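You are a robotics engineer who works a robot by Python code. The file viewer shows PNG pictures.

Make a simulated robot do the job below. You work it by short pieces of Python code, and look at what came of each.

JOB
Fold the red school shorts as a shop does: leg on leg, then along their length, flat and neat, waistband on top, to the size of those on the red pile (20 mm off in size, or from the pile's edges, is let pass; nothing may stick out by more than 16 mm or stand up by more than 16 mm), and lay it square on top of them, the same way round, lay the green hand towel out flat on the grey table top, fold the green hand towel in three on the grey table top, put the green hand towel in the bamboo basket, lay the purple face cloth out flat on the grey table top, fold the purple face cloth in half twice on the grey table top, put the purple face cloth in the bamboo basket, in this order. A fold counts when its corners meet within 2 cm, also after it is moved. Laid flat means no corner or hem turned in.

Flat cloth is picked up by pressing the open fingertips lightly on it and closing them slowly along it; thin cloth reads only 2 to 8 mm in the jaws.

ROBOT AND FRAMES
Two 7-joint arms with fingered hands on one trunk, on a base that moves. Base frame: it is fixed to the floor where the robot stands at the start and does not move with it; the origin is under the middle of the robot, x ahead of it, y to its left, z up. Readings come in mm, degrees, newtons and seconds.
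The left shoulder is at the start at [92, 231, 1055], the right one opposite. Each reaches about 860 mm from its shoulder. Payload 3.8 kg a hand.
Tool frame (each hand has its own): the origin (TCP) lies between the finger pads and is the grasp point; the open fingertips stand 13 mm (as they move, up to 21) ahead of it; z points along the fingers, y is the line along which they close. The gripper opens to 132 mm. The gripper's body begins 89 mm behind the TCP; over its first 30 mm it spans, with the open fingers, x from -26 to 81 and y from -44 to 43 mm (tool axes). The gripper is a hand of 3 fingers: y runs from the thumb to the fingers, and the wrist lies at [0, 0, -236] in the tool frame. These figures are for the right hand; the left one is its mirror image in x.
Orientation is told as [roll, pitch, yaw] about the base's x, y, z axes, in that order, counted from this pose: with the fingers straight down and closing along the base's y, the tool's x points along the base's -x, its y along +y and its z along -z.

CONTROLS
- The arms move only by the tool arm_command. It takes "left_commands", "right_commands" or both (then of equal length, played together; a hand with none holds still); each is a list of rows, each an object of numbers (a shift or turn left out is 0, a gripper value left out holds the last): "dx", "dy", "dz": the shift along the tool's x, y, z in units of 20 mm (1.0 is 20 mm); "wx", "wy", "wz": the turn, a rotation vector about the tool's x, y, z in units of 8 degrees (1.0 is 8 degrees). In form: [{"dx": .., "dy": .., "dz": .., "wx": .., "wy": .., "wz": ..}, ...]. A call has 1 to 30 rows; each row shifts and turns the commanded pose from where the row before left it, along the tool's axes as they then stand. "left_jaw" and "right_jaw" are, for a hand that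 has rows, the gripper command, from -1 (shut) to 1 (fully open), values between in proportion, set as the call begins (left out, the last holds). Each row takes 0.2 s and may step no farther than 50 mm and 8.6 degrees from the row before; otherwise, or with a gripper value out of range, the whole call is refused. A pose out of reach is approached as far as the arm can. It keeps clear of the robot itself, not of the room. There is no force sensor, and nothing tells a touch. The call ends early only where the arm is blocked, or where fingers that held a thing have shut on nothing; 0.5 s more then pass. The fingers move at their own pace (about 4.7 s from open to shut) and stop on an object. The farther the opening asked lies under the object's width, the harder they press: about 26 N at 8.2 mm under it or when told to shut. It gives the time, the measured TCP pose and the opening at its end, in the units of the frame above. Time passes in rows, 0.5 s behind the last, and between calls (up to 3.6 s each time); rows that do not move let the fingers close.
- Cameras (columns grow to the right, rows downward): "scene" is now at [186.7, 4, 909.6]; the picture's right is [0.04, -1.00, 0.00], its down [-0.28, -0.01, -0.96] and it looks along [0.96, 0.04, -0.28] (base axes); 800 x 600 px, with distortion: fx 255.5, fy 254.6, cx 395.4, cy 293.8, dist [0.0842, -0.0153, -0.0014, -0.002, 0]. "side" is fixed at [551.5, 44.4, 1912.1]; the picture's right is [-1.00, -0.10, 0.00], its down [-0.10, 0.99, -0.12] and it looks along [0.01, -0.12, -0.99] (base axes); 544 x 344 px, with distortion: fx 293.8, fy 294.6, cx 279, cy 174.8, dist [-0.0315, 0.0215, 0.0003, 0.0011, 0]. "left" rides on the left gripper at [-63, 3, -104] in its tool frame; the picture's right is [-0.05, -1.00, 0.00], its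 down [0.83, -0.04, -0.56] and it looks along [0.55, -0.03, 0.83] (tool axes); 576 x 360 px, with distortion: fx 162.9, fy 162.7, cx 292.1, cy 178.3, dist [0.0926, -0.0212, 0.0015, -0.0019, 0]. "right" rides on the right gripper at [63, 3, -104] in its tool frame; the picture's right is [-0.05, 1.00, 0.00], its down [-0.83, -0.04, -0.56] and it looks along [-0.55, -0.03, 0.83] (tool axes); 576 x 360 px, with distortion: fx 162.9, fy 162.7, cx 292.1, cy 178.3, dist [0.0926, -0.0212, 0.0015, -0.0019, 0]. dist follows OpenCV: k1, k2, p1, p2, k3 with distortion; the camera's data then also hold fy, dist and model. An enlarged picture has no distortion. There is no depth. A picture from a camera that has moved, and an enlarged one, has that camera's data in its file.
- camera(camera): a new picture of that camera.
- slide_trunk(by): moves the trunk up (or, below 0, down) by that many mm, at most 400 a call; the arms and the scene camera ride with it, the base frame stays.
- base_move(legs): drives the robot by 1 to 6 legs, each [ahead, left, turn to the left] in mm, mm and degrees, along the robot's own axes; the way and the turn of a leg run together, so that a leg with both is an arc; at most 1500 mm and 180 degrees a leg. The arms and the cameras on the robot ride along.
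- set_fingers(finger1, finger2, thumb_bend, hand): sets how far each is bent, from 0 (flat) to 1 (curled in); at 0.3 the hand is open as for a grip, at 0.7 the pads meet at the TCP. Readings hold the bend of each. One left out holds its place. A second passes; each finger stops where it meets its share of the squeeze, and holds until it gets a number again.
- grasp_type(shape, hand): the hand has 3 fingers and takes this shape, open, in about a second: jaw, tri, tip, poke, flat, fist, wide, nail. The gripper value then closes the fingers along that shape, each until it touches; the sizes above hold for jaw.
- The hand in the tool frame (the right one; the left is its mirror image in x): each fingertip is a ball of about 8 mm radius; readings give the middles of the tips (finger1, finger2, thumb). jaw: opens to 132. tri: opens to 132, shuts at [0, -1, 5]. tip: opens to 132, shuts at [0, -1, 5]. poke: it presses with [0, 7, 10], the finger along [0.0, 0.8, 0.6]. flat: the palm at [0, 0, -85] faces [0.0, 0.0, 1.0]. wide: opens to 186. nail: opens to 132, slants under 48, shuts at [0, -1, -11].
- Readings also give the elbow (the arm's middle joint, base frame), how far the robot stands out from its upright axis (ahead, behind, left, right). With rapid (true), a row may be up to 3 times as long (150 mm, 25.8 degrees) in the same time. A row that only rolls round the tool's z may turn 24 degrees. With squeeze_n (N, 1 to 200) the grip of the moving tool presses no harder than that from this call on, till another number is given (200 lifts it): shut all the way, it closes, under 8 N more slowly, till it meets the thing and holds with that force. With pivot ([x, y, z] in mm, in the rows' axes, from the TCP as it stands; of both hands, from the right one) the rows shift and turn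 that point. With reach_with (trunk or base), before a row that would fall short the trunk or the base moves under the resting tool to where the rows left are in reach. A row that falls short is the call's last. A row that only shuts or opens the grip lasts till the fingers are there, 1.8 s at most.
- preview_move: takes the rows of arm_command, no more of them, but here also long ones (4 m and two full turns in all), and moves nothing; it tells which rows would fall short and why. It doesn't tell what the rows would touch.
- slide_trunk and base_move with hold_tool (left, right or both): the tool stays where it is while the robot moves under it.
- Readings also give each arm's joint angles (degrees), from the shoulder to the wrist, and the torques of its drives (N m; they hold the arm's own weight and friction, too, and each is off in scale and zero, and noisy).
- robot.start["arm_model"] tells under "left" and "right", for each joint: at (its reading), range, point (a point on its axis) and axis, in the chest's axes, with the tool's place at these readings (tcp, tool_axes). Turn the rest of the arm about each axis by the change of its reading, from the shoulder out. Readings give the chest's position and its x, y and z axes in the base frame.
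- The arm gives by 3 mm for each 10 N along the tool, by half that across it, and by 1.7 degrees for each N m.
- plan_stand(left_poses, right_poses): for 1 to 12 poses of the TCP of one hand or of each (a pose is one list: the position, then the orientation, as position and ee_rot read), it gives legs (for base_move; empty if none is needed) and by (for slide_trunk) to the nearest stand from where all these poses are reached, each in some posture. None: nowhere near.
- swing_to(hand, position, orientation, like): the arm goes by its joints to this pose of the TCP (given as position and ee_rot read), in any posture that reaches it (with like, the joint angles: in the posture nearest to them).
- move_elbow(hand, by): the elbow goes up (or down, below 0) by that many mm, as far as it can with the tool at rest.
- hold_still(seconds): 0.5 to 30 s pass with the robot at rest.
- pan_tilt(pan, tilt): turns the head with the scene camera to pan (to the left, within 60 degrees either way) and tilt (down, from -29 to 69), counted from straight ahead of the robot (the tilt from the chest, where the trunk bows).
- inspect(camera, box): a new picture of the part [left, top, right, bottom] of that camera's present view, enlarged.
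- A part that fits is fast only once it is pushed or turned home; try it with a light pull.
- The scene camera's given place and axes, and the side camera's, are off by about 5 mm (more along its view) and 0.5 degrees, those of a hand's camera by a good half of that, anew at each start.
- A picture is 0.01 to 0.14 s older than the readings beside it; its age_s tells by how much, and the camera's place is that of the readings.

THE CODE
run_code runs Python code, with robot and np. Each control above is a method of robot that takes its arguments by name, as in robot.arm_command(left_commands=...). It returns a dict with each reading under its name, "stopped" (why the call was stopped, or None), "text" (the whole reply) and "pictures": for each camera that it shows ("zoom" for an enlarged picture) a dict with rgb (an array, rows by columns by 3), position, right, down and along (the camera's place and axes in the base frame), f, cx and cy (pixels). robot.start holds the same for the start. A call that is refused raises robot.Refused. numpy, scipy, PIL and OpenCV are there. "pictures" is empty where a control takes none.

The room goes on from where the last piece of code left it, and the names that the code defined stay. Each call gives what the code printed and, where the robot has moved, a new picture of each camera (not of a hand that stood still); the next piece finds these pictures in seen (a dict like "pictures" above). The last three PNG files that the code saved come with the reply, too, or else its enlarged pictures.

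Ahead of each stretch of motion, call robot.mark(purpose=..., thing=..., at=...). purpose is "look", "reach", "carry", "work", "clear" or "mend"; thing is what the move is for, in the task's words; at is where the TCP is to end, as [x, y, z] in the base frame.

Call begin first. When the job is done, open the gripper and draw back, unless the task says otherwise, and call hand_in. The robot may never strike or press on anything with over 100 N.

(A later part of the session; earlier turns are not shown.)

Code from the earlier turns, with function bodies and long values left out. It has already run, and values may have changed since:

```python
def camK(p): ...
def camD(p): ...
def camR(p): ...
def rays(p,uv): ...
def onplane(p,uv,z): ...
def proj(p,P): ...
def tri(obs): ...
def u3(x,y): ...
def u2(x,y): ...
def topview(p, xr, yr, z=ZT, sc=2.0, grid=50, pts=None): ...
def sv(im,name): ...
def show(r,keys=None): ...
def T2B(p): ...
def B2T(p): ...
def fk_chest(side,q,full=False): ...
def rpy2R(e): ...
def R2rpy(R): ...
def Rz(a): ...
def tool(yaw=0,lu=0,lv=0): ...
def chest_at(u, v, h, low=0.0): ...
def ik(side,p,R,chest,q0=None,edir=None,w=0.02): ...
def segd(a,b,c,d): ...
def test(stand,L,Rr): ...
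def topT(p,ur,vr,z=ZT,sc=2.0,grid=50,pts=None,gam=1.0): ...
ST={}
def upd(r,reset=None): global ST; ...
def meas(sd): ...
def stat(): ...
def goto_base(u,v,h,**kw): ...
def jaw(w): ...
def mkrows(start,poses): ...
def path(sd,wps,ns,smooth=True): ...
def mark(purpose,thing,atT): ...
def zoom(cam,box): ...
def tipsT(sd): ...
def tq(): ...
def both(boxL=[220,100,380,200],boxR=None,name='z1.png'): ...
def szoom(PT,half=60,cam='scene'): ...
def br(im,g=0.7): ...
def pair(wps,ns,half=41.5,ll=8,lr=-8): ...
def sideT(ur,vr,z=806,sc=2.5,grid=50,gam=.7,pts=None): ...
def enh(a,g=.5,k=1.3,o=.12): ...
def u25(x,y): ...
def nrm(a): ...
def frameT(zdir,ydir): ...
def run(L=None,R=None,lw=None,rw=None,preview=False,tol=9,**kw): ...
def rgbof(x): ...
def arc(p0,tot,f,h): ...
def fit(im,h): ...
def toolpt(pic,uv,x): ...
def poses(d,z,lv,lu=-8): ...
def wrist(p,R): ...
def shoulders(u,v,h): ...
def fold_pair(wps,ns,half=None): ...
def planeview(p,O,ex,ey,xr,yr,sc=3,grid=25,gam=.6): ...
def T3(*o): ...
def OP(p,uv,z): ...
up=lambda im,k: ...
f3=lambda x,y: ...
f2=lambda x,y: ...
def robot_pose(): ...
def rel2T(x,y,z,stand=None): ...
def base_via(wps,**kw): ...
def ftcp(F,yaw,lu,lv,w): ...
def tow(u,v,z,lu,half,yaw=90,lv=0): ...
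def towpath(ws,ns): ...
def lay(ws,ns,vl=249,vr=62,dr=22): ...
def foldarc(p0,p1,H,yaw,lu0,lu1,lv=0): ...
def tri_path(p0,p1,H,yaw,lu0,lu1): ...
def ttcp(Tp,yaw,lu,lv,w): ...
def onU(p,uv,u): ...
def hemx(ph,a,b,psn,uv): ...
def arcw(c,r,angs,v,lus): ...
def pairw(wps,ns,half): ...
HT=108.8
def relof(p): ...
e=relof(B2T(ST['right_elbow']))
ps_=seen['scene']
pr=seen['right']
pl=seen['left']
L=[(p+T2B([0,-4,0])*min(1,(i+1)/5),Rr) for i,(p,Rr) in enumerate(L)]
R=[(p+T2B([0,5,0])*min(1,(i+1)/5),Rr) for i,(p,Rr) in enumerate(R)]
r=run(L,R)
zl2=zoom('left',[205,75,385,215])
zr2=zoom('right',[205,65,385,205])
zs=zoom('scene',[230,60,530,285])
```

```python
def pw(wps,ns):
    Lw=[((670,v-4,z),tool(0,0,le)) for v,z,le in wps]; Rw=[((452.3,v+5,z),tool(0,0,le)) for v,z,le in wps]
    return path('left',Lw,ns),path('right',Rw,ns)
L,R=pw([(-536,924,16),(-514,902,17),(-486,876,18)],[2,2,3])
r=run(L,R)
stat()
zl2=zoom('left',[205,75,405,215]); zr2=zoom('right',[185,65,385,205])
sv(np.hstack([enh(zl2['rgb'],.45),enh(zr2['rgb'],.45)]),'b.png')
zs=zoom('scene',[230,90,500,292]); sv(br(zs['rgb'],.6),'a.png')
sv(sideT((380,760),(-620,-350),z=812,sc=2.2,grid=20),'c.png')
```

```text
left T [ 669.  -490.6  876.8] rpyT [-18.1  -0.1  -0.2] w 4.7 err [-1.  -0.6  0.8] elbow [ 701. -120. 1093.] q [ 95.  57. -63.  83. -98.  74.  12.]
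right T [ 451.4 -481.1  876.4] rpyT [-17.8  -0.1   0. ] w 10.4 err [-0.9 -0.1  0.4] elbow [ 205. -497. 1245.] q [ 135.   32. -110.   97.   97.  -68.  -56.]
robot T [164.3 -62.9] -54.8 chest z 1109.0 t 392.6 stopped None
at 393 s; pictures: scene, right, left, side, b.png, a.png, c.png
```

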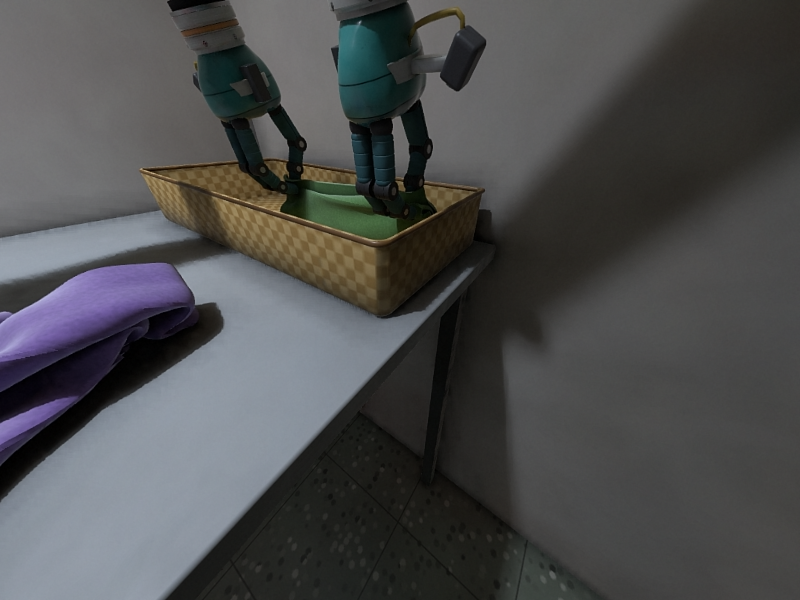

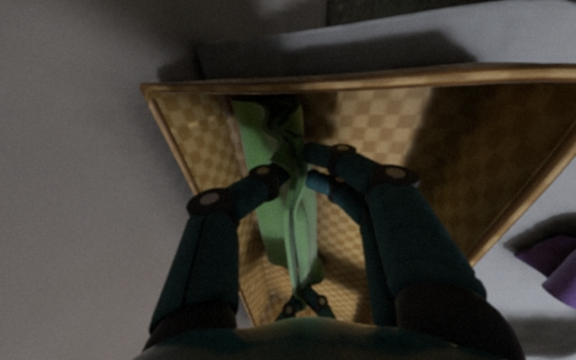

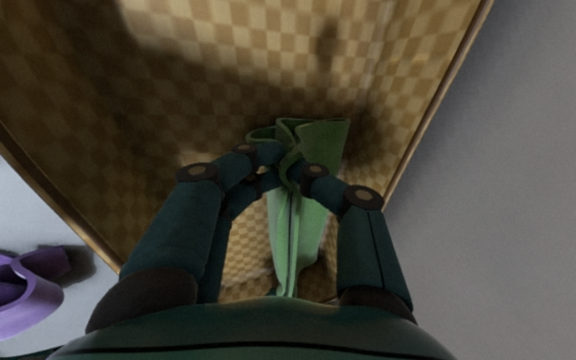

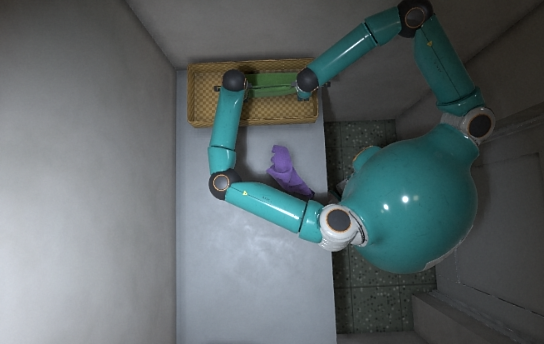

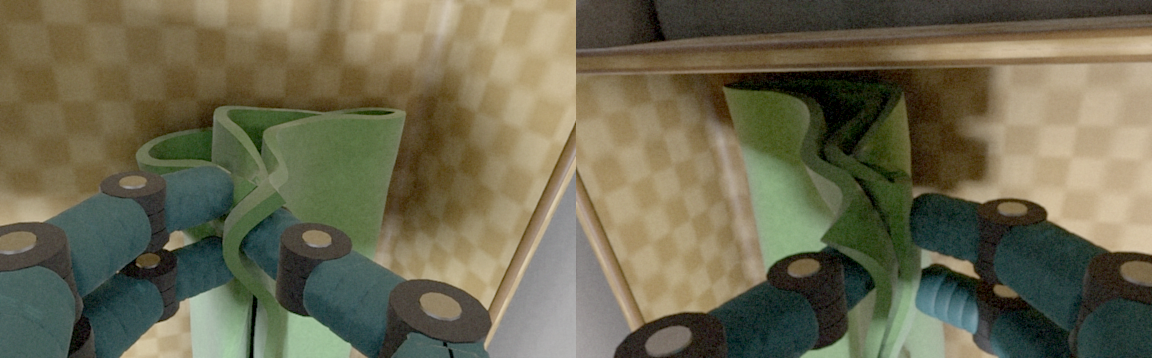

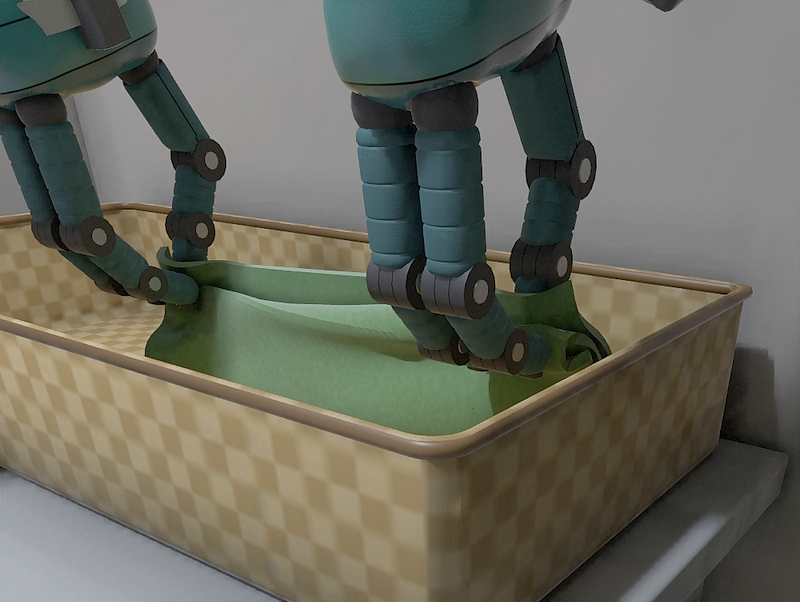

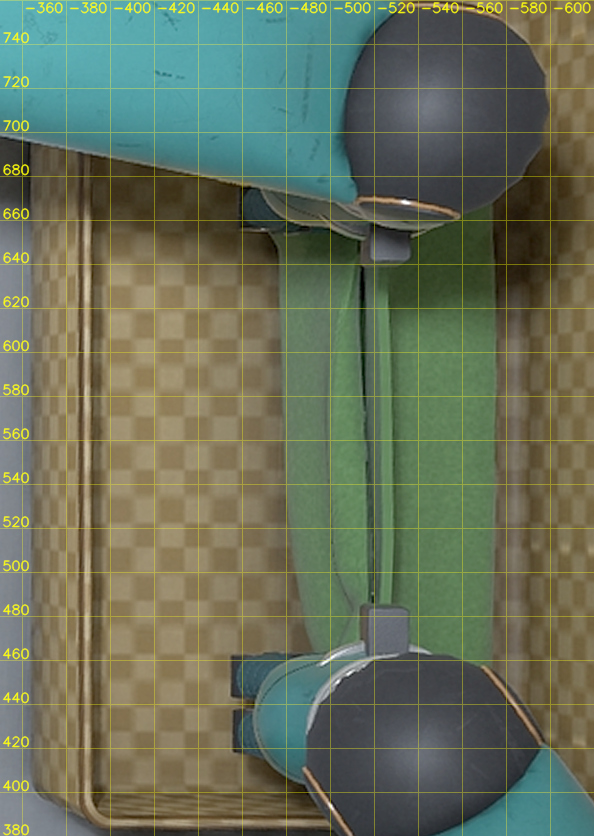

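```python
L,R=pw([(-466,864,17),(-450,848,15)],[2,2])
r=run(L,R)
stat()
zl2=zoom('left',[215,85,415,215]); zr2=zoom('right',[165,75,365,205])
sv(np.hstack([enh(zl2['rgb'],.45),enh(zr2['rgb'],.4)]),'b.png')
zs=zoom('scene',[230,110,480,297]); sv(br(zs['rgb'],.6),'a.png')
sv(sideT((380,760),(-620,-350),z=812,sc=2.2,grid=20),'c.png')
```

```text
left T [ 669.5 -453.9  848.5] rpyT [-14.9   0.1  -0.1] w 4.7 err [-0.5  0.1  0.5] elbow [ 709.  -97. 1085.] q [ 91.  60. -64.  89. -98.  74.  14.]
right T [ 451.7 -445.2  847.5] rpyT [-14.8  -0.1   0. ] w 10.4 err [-0.6 -0.2 -0.5] elbow [ 218. -494. 1228.] q [ 133.   29. -109.   98.   96.  -66.  -52.]
robot T [164.3 -63. ] -54.8 chest z 1109.0 t 393.9 stopped None
at 394 s; pictures: scene, right, left, side, b.png, a.png, c.png
```

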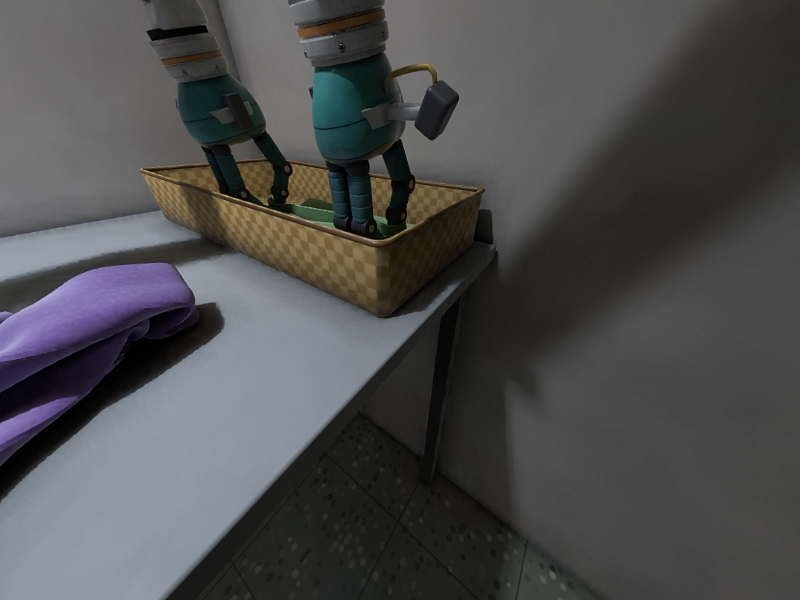

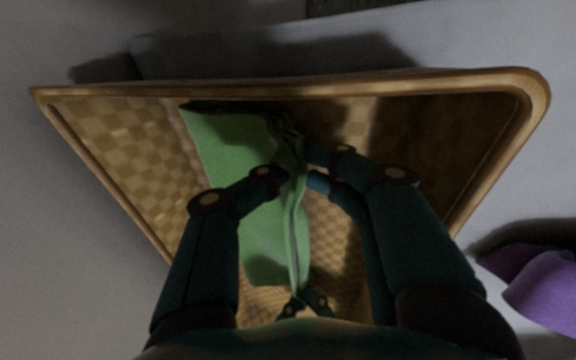

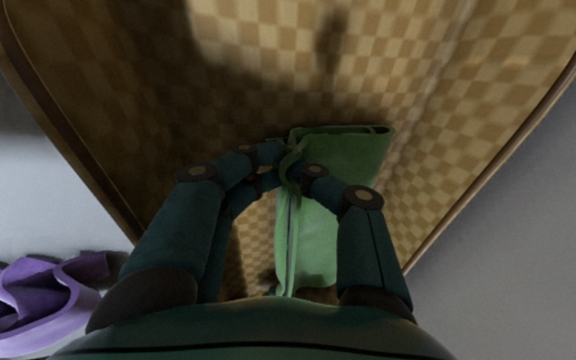

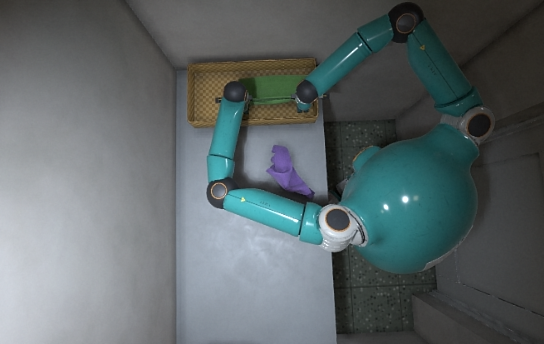

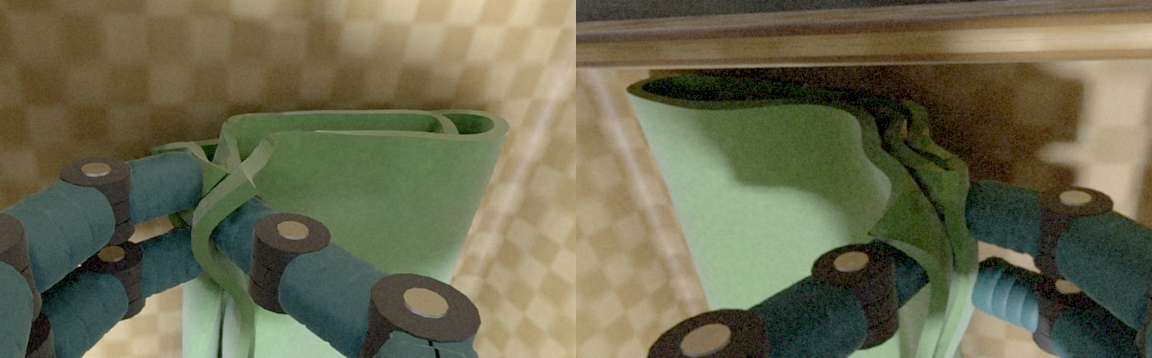

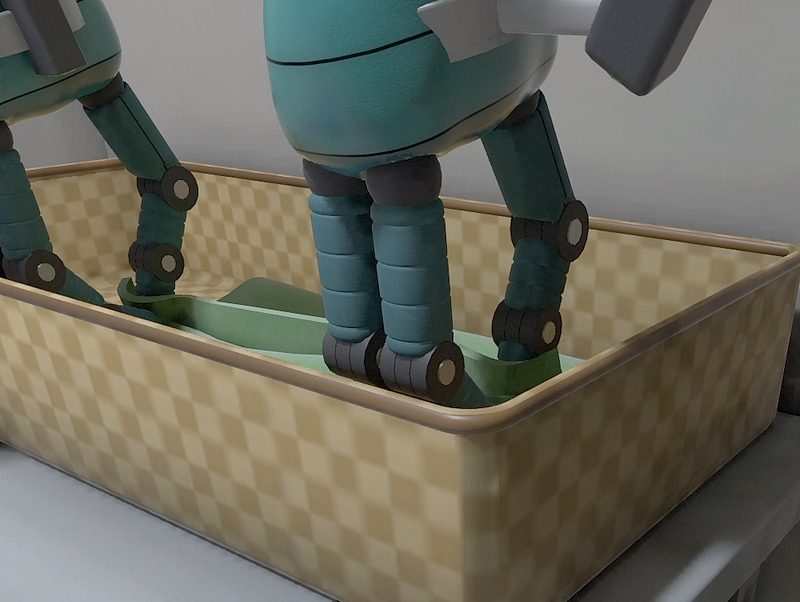

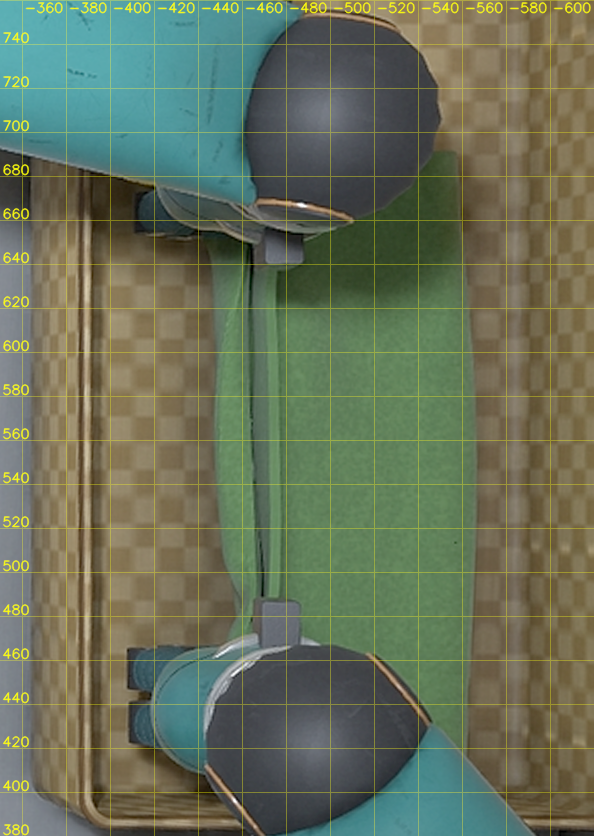

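```python
mark('clear','green hand towel',(452,-445,900))
L,R=pw([(-447,846,11),(-445,852,6),(-447,872,4),(-450,900,4)],[3,3,2,2])
r=run(L,R,lw=38,rw=38)
stat()
zl2=zoom('left',[215,85,415,215]); zr2=zoom('right',[165,75,365,205])
sv(np.hstack([enh(zl2['rgb'],.45),enh(zr2['rgb'],.4)]),'b.png')
zs=zoom('scene',[230,110,480,297]); sv(br(zs['rgb'],.6),'a.png')
sv(sideT((380,760),(-620,-350),z=818,sc=2.2,grid=20),'c.png')
```

```text
left T [ 669.  -454.   901.1] rpyT [-4.2 -0.1  0. ] w 38.3 err [-1.  -0.   1.1] elbow [ 692. -140. 1116.] q [101.  54. -65.  78. -92.  90.  10.]
right T [ 451.6 -445.7  899.9] rpyT [-4.1  0.   0.1] w 39.4 err [-0.7 -0.7 -0.1] elbow [ 184. -515. 1239.] q [ 132.   36. -102.   95.  108.  -69.  -65.]
robot T [164.3 -63. ] -54.8 chest z 1110.2 t 397.0 stopped None
at 397 s; pictures: scene, right, left, side, b.png, a.png, c.png
```

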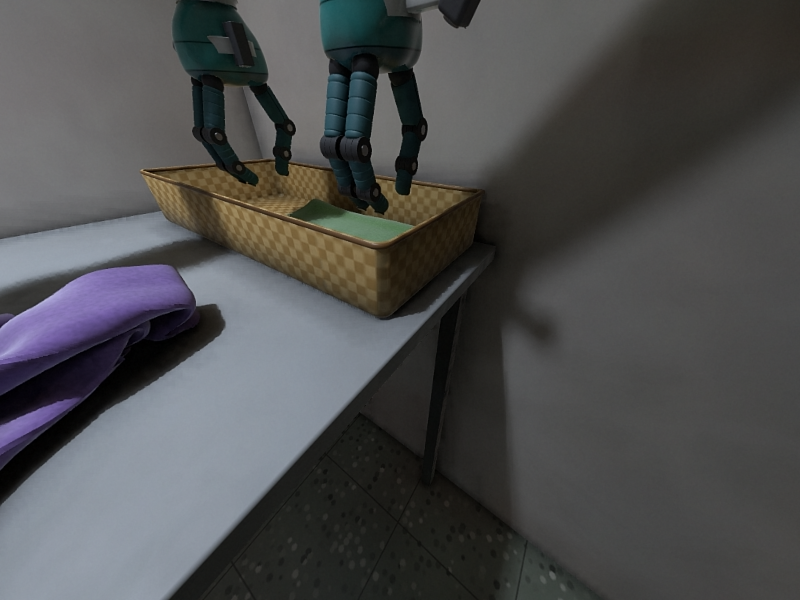

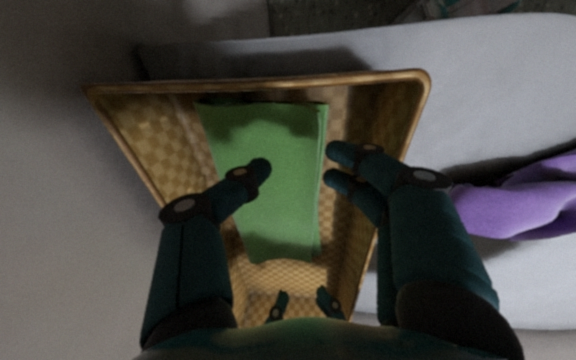

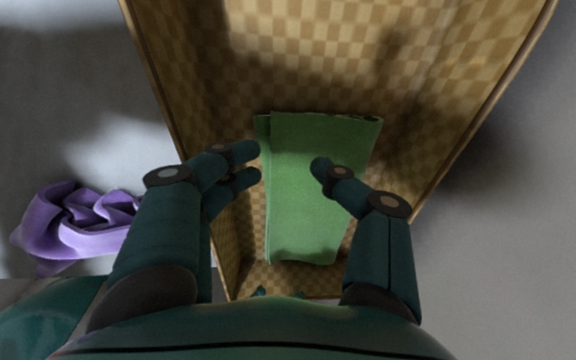

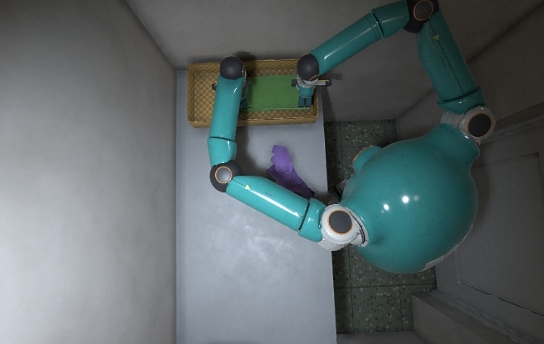

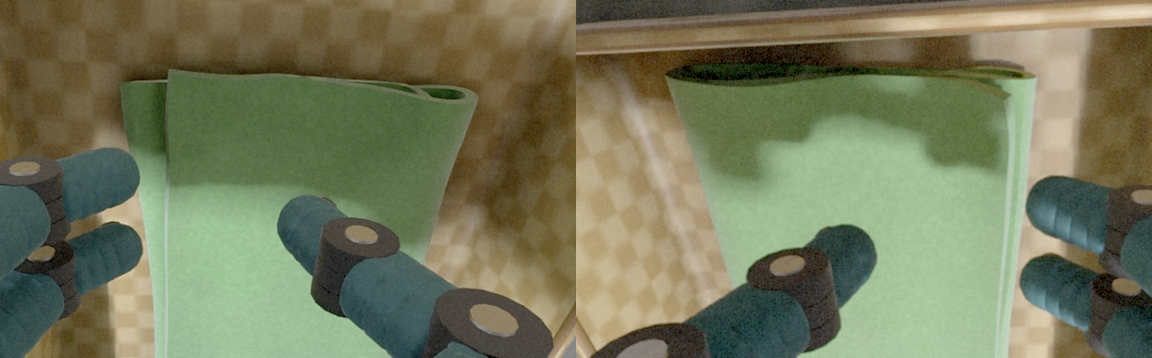

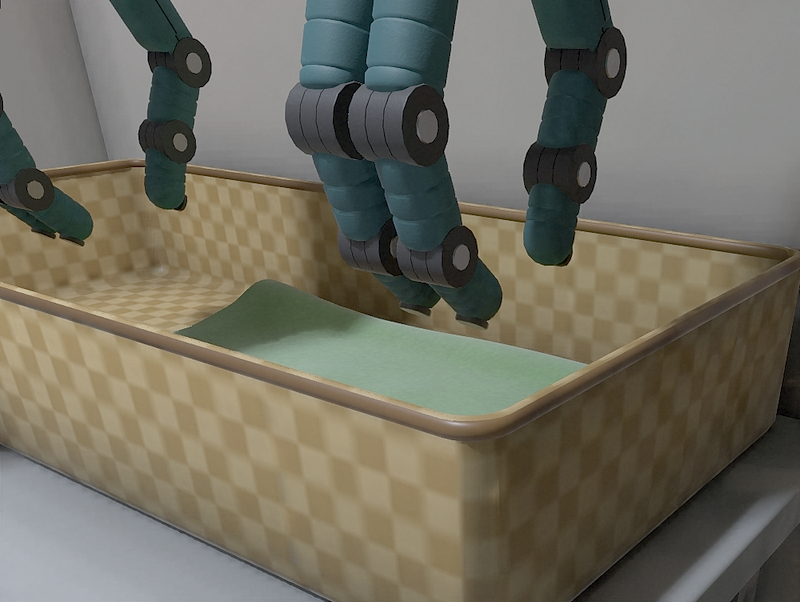

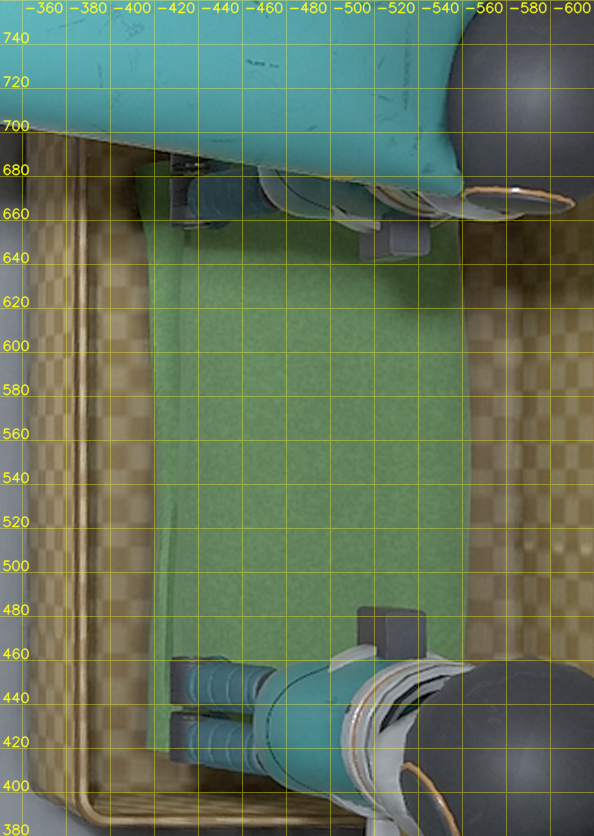

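```python
zl3=zoom('left',[245,95,305,132]); zl4=zoom('left',[330,98,390,135])
zr3=zoom('right',[185,82,245,119]); zr4=zoom('right',[280,82,340,119])
sv(np.vstack([np.hstack([enh(zl3['rgb'],.45),enh(zl4['rgb'],.45)]),np.hstack([enh(zr3['rgb'],.35),enh(zr4['rgb'],.35)])]),'b.png')
print(B2T(zl3['position']),B2T(zr3['position']))
for nm,uv,z in (('nose',(121,84),815),('hem corner',(169,70),832),('fold',(477,96),822),('inner bend',(428,96),826)):
    print('L',nm,OP(zl2,uv,z))
for nm,uv,z in (('nose',(1036-576,76),815),('hem corner',(1010-576,97),832),('fold',(665-576,75),820)):
    print('R',nm,OP(zr2,uv,z))
```

```text
[ 732.  -443.  1005.5] [ 388.8 -435.3 1004.1]
L nose [[ 686.3 -416.7  815. ]]
L hem corner [[ 695.8 -436.3  832. ]]
L fold [[ 688.4 -560.5  822. ]]
L inner bend [[ 688.6 -537.7  826. ]]
R nose [[ 421.9 -411.8  815. ]]
R hem corner [[ 425.4 -422.4  832. ]]
R fold [[ 415.3 -553.5  820. ]]
at 397 s; pictures: b.png
```

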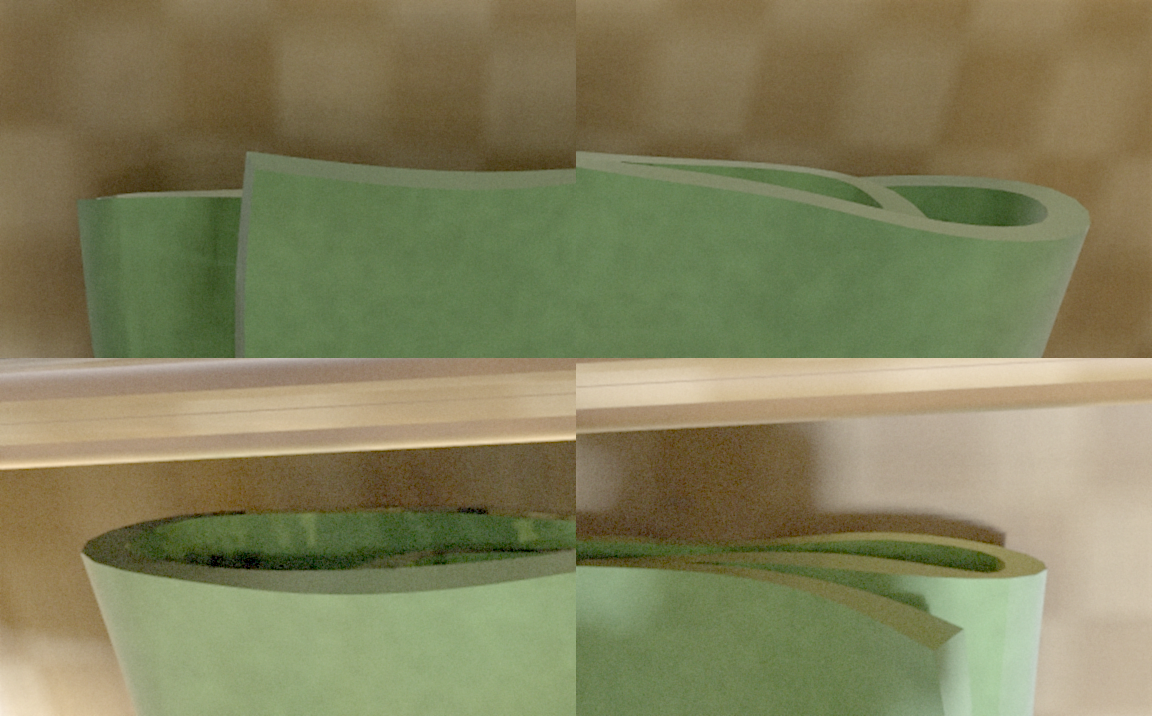

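```python
zlf=zoom('left',[255,235,345,291]); zrf=zoom('right',[240,230,330,286])
sv(np.hstack([enh(zlf['rgb'],.45),enh(zrf['rgb'],.45)]),'b.png')
zs2=zoom('scene',[275,185,335,230]); sv(enh(zs2['rgb'],.45),'a.png')
```

```text
at 397 s; pictures: b.png, a.png
```

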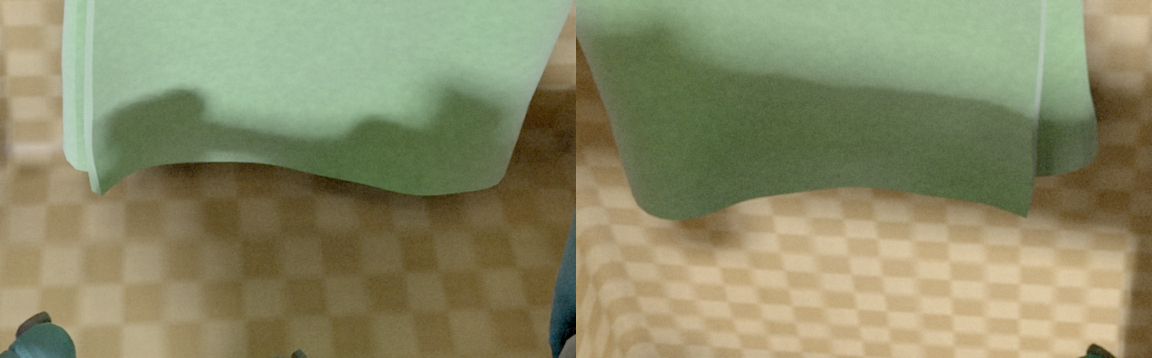

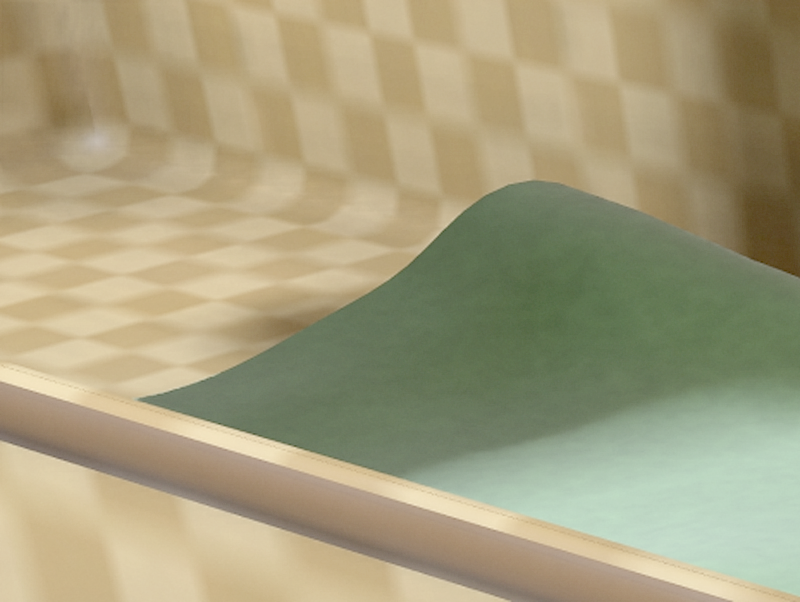

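```python
a=planeview(zlf,(420,0,0),(0,-1,0),(0,0,1),(400,580),(795,855),sc=6,grid=10,gam=.5)
b=planeview(zrf,(689,0,0),(0,-1,0),(0,0,1),(400,580),(795,855),sc=6,grid=10,gam=.5)
sv(np.vstack([a,b]),'a.png')
print('far top corner',T3((zl3,(246,152)),(zrf,(1027-576,216))))
print('near top corner',T3((zr4,(935-576,650-358)),(zlf,(103,194))))
print('far nose',T3((zl3,(80,200)),(zrf,(1097-576,158))))
print('near nose',T3((zr4,(1046-576,570-358)),(zlf,(64,155))))
```

```text
far top corner (array([ 696., -432.,  831.]), [4.2, 4.2])
near top corner (array([ 426., -428.,  836.]), [3.6, 3.6])
far nose (array([ 687., -412.,  817.]), [5.0, 5.0])
near nose (array([ 421., -416.,  821.]), [3.5, 3.5])
at 397 s; pictures: a.png
```

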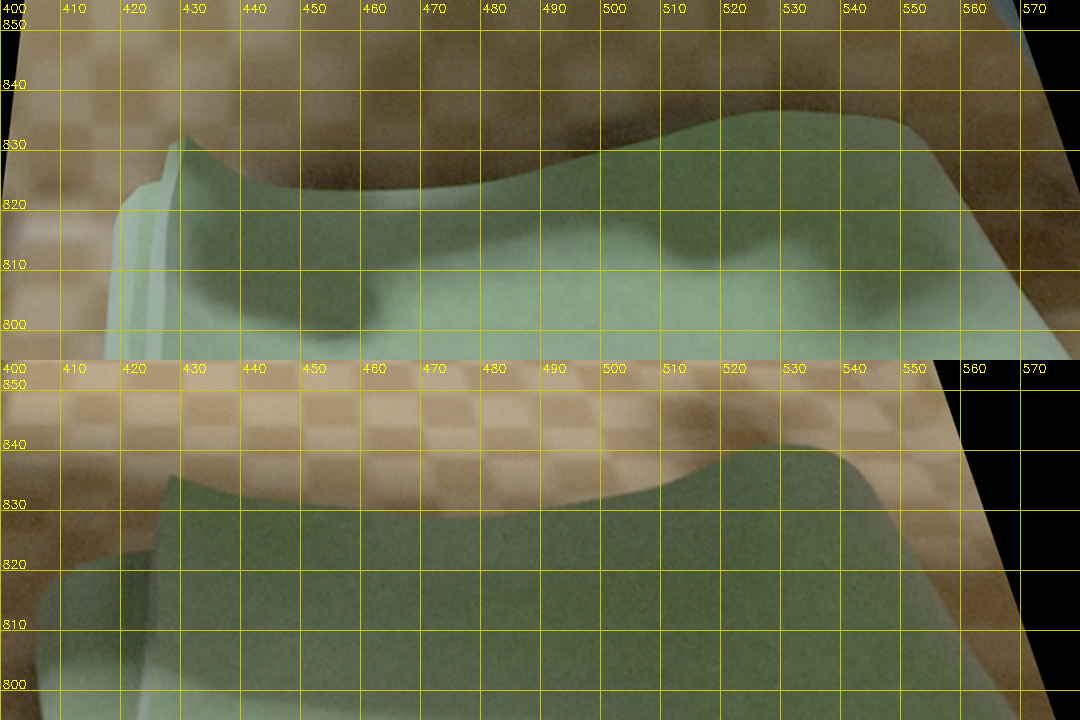

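```python
TL=np.array([673,-478,830.5]); TR=np.array([446,-465.5,830.])
pL,RL=ttcp(TL,0,0,-7.5,38.3); pR,RR_=ttcp(TR,0,0,-12.5,39.4)
print(pL,pR)
mark('mend','green hand towel',pL)
L=path('left',[(pL+[0,0,22],RL),(pL,RL)],[3,3]); R=path('right',[(pR+[0,0,22],RR_),(pR,RR_)],[3,3])
r=run(L,R)
stat()
for sd in('left','right'): print(sd,tipsT(sd).round(1))
zl2=zoom('left',[230,110,390,210]); zr2=zoom('right',[200,110,360,210])
sv(np.hstack([enh(zl2['rgb'],.45),enh(zr2['rgb'],.4)]),'b.png')
zs=zoom('scene',[250,150,450,260]); sv(br(zs['rgb'],.55),'a.png')
```

```text
[ 673.  -450.6  838.1] [ 446.  -438.3  840.1]
left T [ 672.  -450.4  839.6] rpyT [ 7.5 -0.1  0. ] w 38.4 err [-1.   0.2  1.5] elbow [ 663. -183. 1091.] q [100.  44. -71.  62. -93.  94.   4.]
right T [ 445.2 -439.3  840.1] rpyT [12.4  0.2  0. ] w 39.4 err [-0.8 -1.  -0. ] elbow [ 170. -543. 1173.] q [119.  38. -99.  88. 116. -66. -78.]
robot T [164.3 -63. ] -54.8 chest z 1110.3 t 398.8 stopped None
left [[ 683.9 -423.1  838.3]
 [ 660.  -423.1  837.8]
 [ 672.3 -478.   831.4]]
right [[ 433.2 -411.7  840.5]
 [ 457.7 -411.8  841.6]
 [ 445.6 -465.9  830.1]]
at 399 s; pictures: scene, right, left, side, b.png, a.png
```

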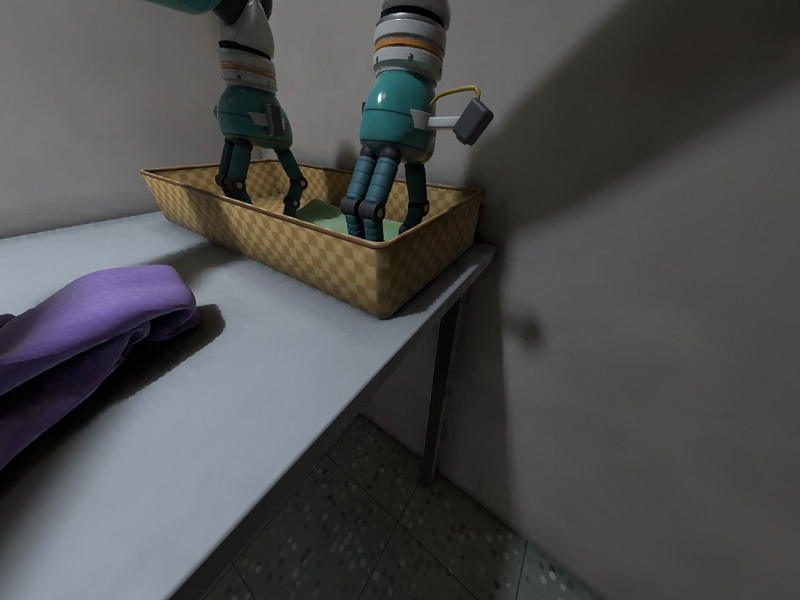

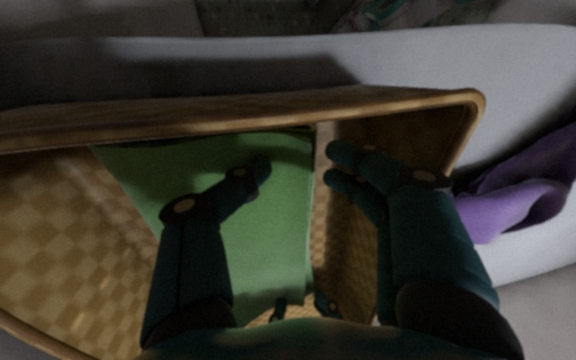

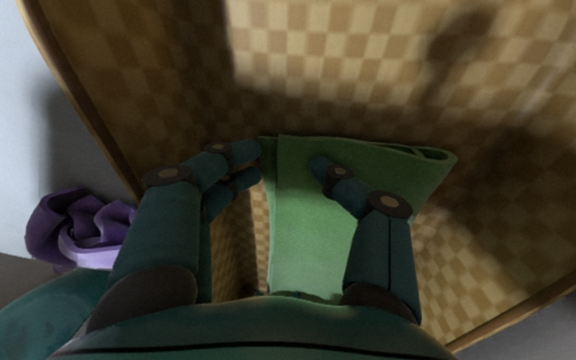

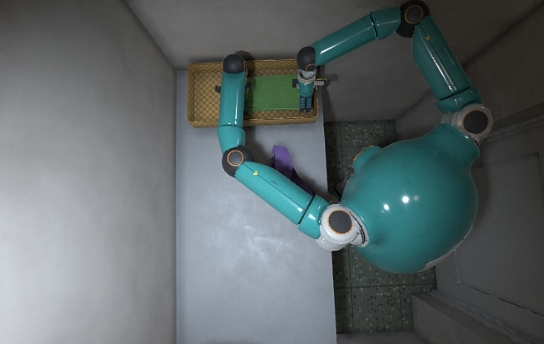

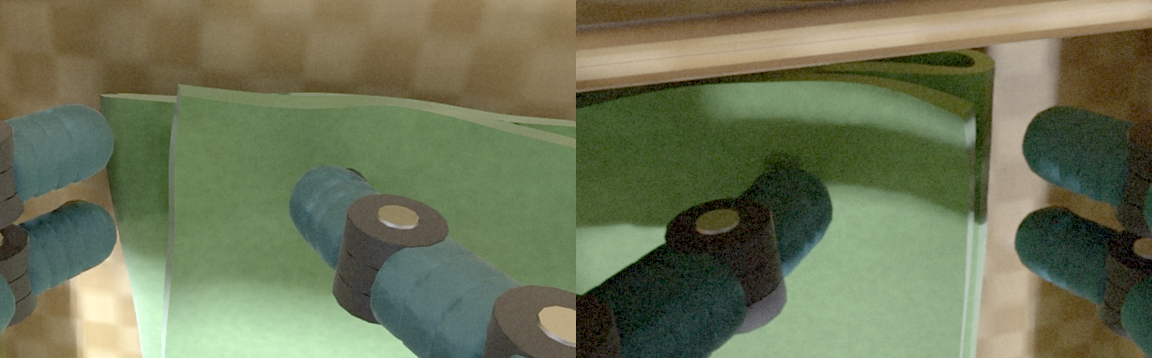

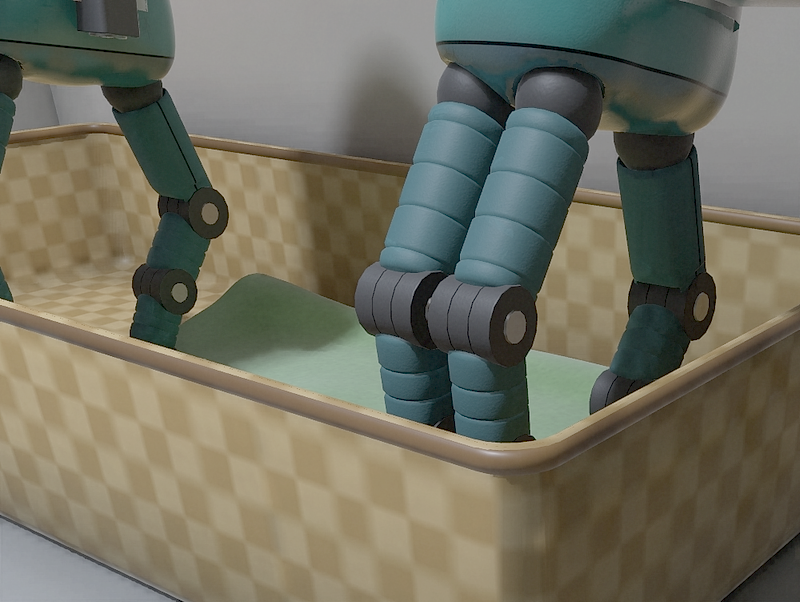

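```python
print('L corner',T3((zl3,(246,152)),(zl2,(179,86))),'nose',T3((zl3,(80,200)),(zl2,(101,96))))
print('R corner',T3((zr4,(935-576,650-358)),(zr2,(965-576,120))),T3((zr4,(962-576,629-358)),(zr2,(974-576,102))),'nose',T3((zr4,(1046-576,570-358)),(zr2,(994-576,66))))
zl5=zoom('left',[300,130,360,175]); zr5=zoom('right',[230,135,290,180])
sv(np.hstack([enh(zl5['rgb'],.4),enh(zr5['rgb'],.3)]),'b.png')
zs2=zoom('scene',[275,185,335,230]); sv(enh(zs2['rgb'],.45),'a.png')
```

```text
L corner (array([ 694., -436.,  824.]), [0.6, 0.6]) nose (array([ 687., -417.,  817.]), [0.1, 0.1])
R corner (array([ 426., -426.,  839.]), [1.0, 1.0]) (array([ 425., -422.,  834.]), [0.6, 0.6]) nose (array([ 423., -413.,  819.]), [1.0, 1.0])
at 399 s; pictures: b.png, a.png
```

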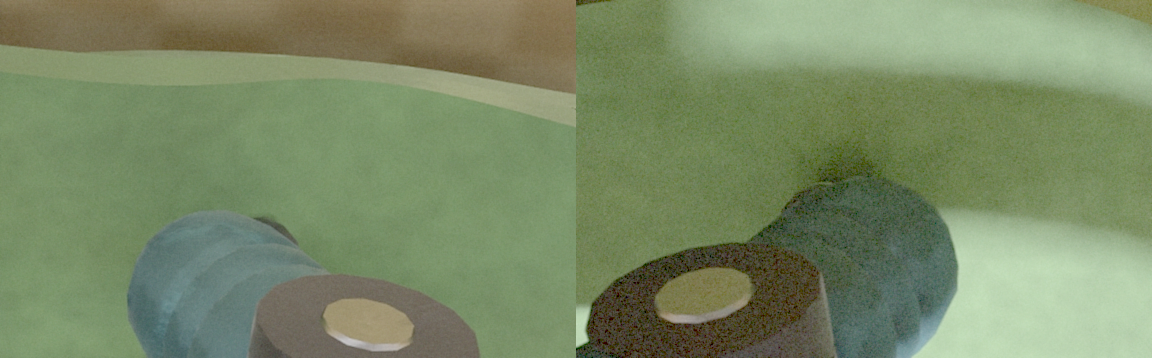

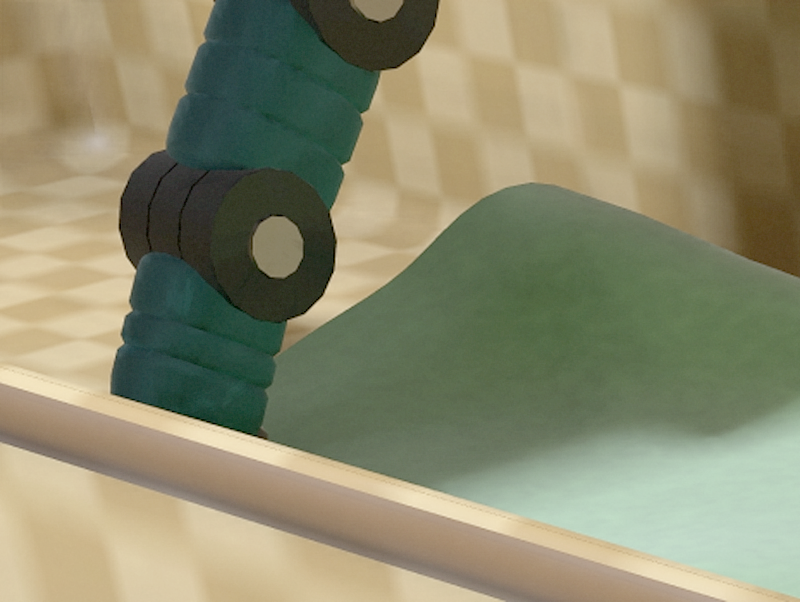

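```python
TL=np.array([673,-477.5,828.8]); TR=np.array([446,-465,829.])
L=path('left',[ttcp(TL,0,0,-7.5,28),ttcp(TL,0,0,-9,14),ttcp(TL,0,0,-11,8)],[2,3,3],smooth=False)
R=path('right',[ttcp(TR,0,0,-12.5,29),ttcp(TR,0,0,-14,15),ttcp(TR,0,0,-15,8)],[2,3,3],smooth=False)
r=run(L,R,lw=1,rw=1,squeeze_n=12)
stat()
zl2=zoom('left',[230,110,390,210]); zr2=zoom('right',[200,110,360,210])
sv(np.hstack([enh(zl2['rgb'],.45),enh(zr2['rgb'],.4)]),'b.png')
```

```text
left T [ 671.7 -465.6  836.3] rpyT [10.9 -0.2 -0.1] w 0.0 err [-1.3 -0.1  1.1] elbow [ 636. -214. 1090.] q [102.  37. -72.  50. -93.  97.  -1.]
right T [ 445.1 -454.1  836.3] rpyT [15.4 -0.1  0. ] w 0.0 err [-0.9 -0.6  0.1] elbow [ 163. -548. 1160.] q [117.  39. -98.  84. 118. -68. -84.]
robot T [164.3 -63. ] -54.8 chest z 1110.3 t 400.8 stopped None
at 401 s; pictures: scene, right, left, side, b.png
```

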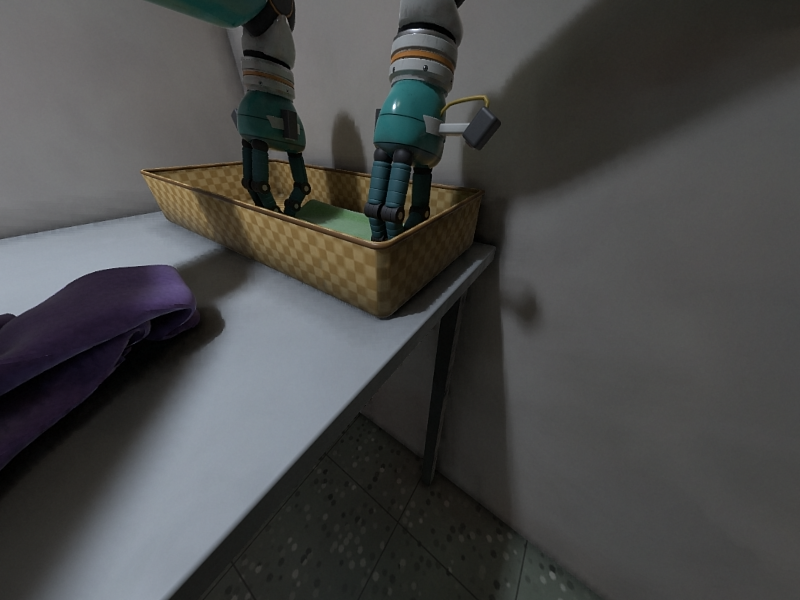

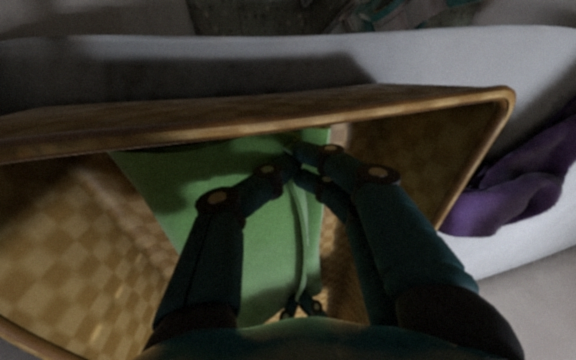

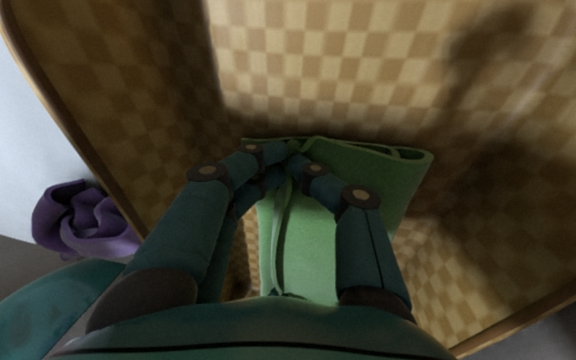

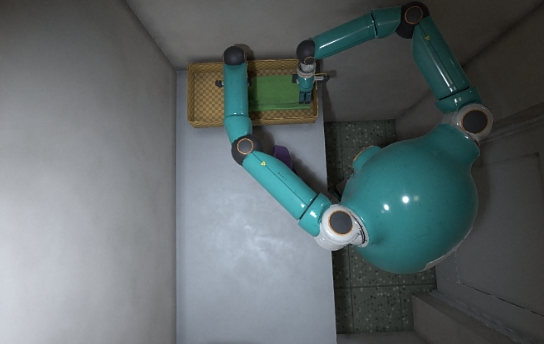

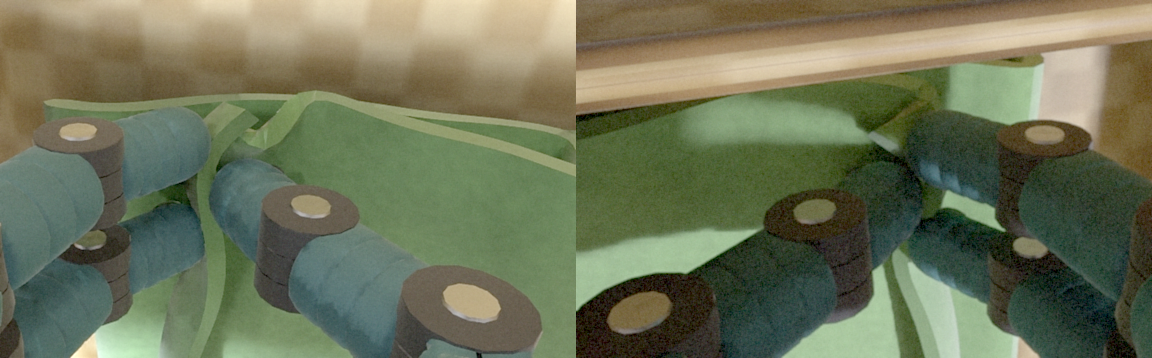

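```python
print('L nose',OP(zl2,(45,102),817),'L fold',OP(seen['left'],(433,155),824),'R nose',OP(zr2,(1043-576,60),819))
r=robot.move_elbow(hand='right',by=80); upd(r); print(B2T(ST['right_elbow']).round(0))
def arcb(c,r_,angs,u,lvs):
    return [((u,c[0]+r_*np.cos(np.radians(a)),c[1]+r_*np.sin(np.radians(a))+5),tool(0,0,l)) for a,l in zip(angs,lvs)]
L=path('left',arcb((-560,817),97,(28,),672,(-5,))+arcb((-560,817),103,(48,),671,(2,))+arcb((-560,817),108,(62,),670,(8,)),[2,2,2])
R=path('right',arcb((-553,816),101,(28,),446,(-7,))+arcb((-553,816),106,(48,),446,(1,))+arcb((-553,816),111,(62,),446,(8,)),[2,2,2])
r=run(L,R)
stat()
zl2=zoom('left',[220,90,400,202]); zr2=zoom('right',[190,80,370,192])
sv(np.hstack([enh(zl2['rgb'],.45),enh(zr2['rgb'],.4)]),'b.png')
zs=zoom('scene',[260,130,470,260]); sv(br(zs['rgb'],.55),'a.png')
sv(sideT((380,760),(-620,-350),z=818,sc=2.2,grid=20),'c.png')
```

```text
L nose [[ 684.2 -417.6  817. ]] L fold [[ 691.3 -554.   824. ]] R nose [[ 422.8 -415.8  819. ]]
[ 203. -501. 1239.]
left T [ 668.8 -509.2  917.3] rpyT [-7.9  0.1 -0.2] w 0.0 err [-1.2  0.1 -0.1] elbow [ 668. -180. 1122.] q [104.  47. -65.  65. -93.  88.   5.]
right T [ 445.6 -501.7  918.9] rpyT [-8.   0.  -0.1] w 0.0 err [-0.4 -0.8 -0.1] elbow [ 187. -475. 1303.] q [ 147.   34. -124.   91.  124.  -57.  -79.]
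robot T [164.3 -63. ] -54.8 chest z 1110.5 t 404.6 stopped None
at 405 s; pictures: scene, right, left, side, b.png, a.png, c.png
```

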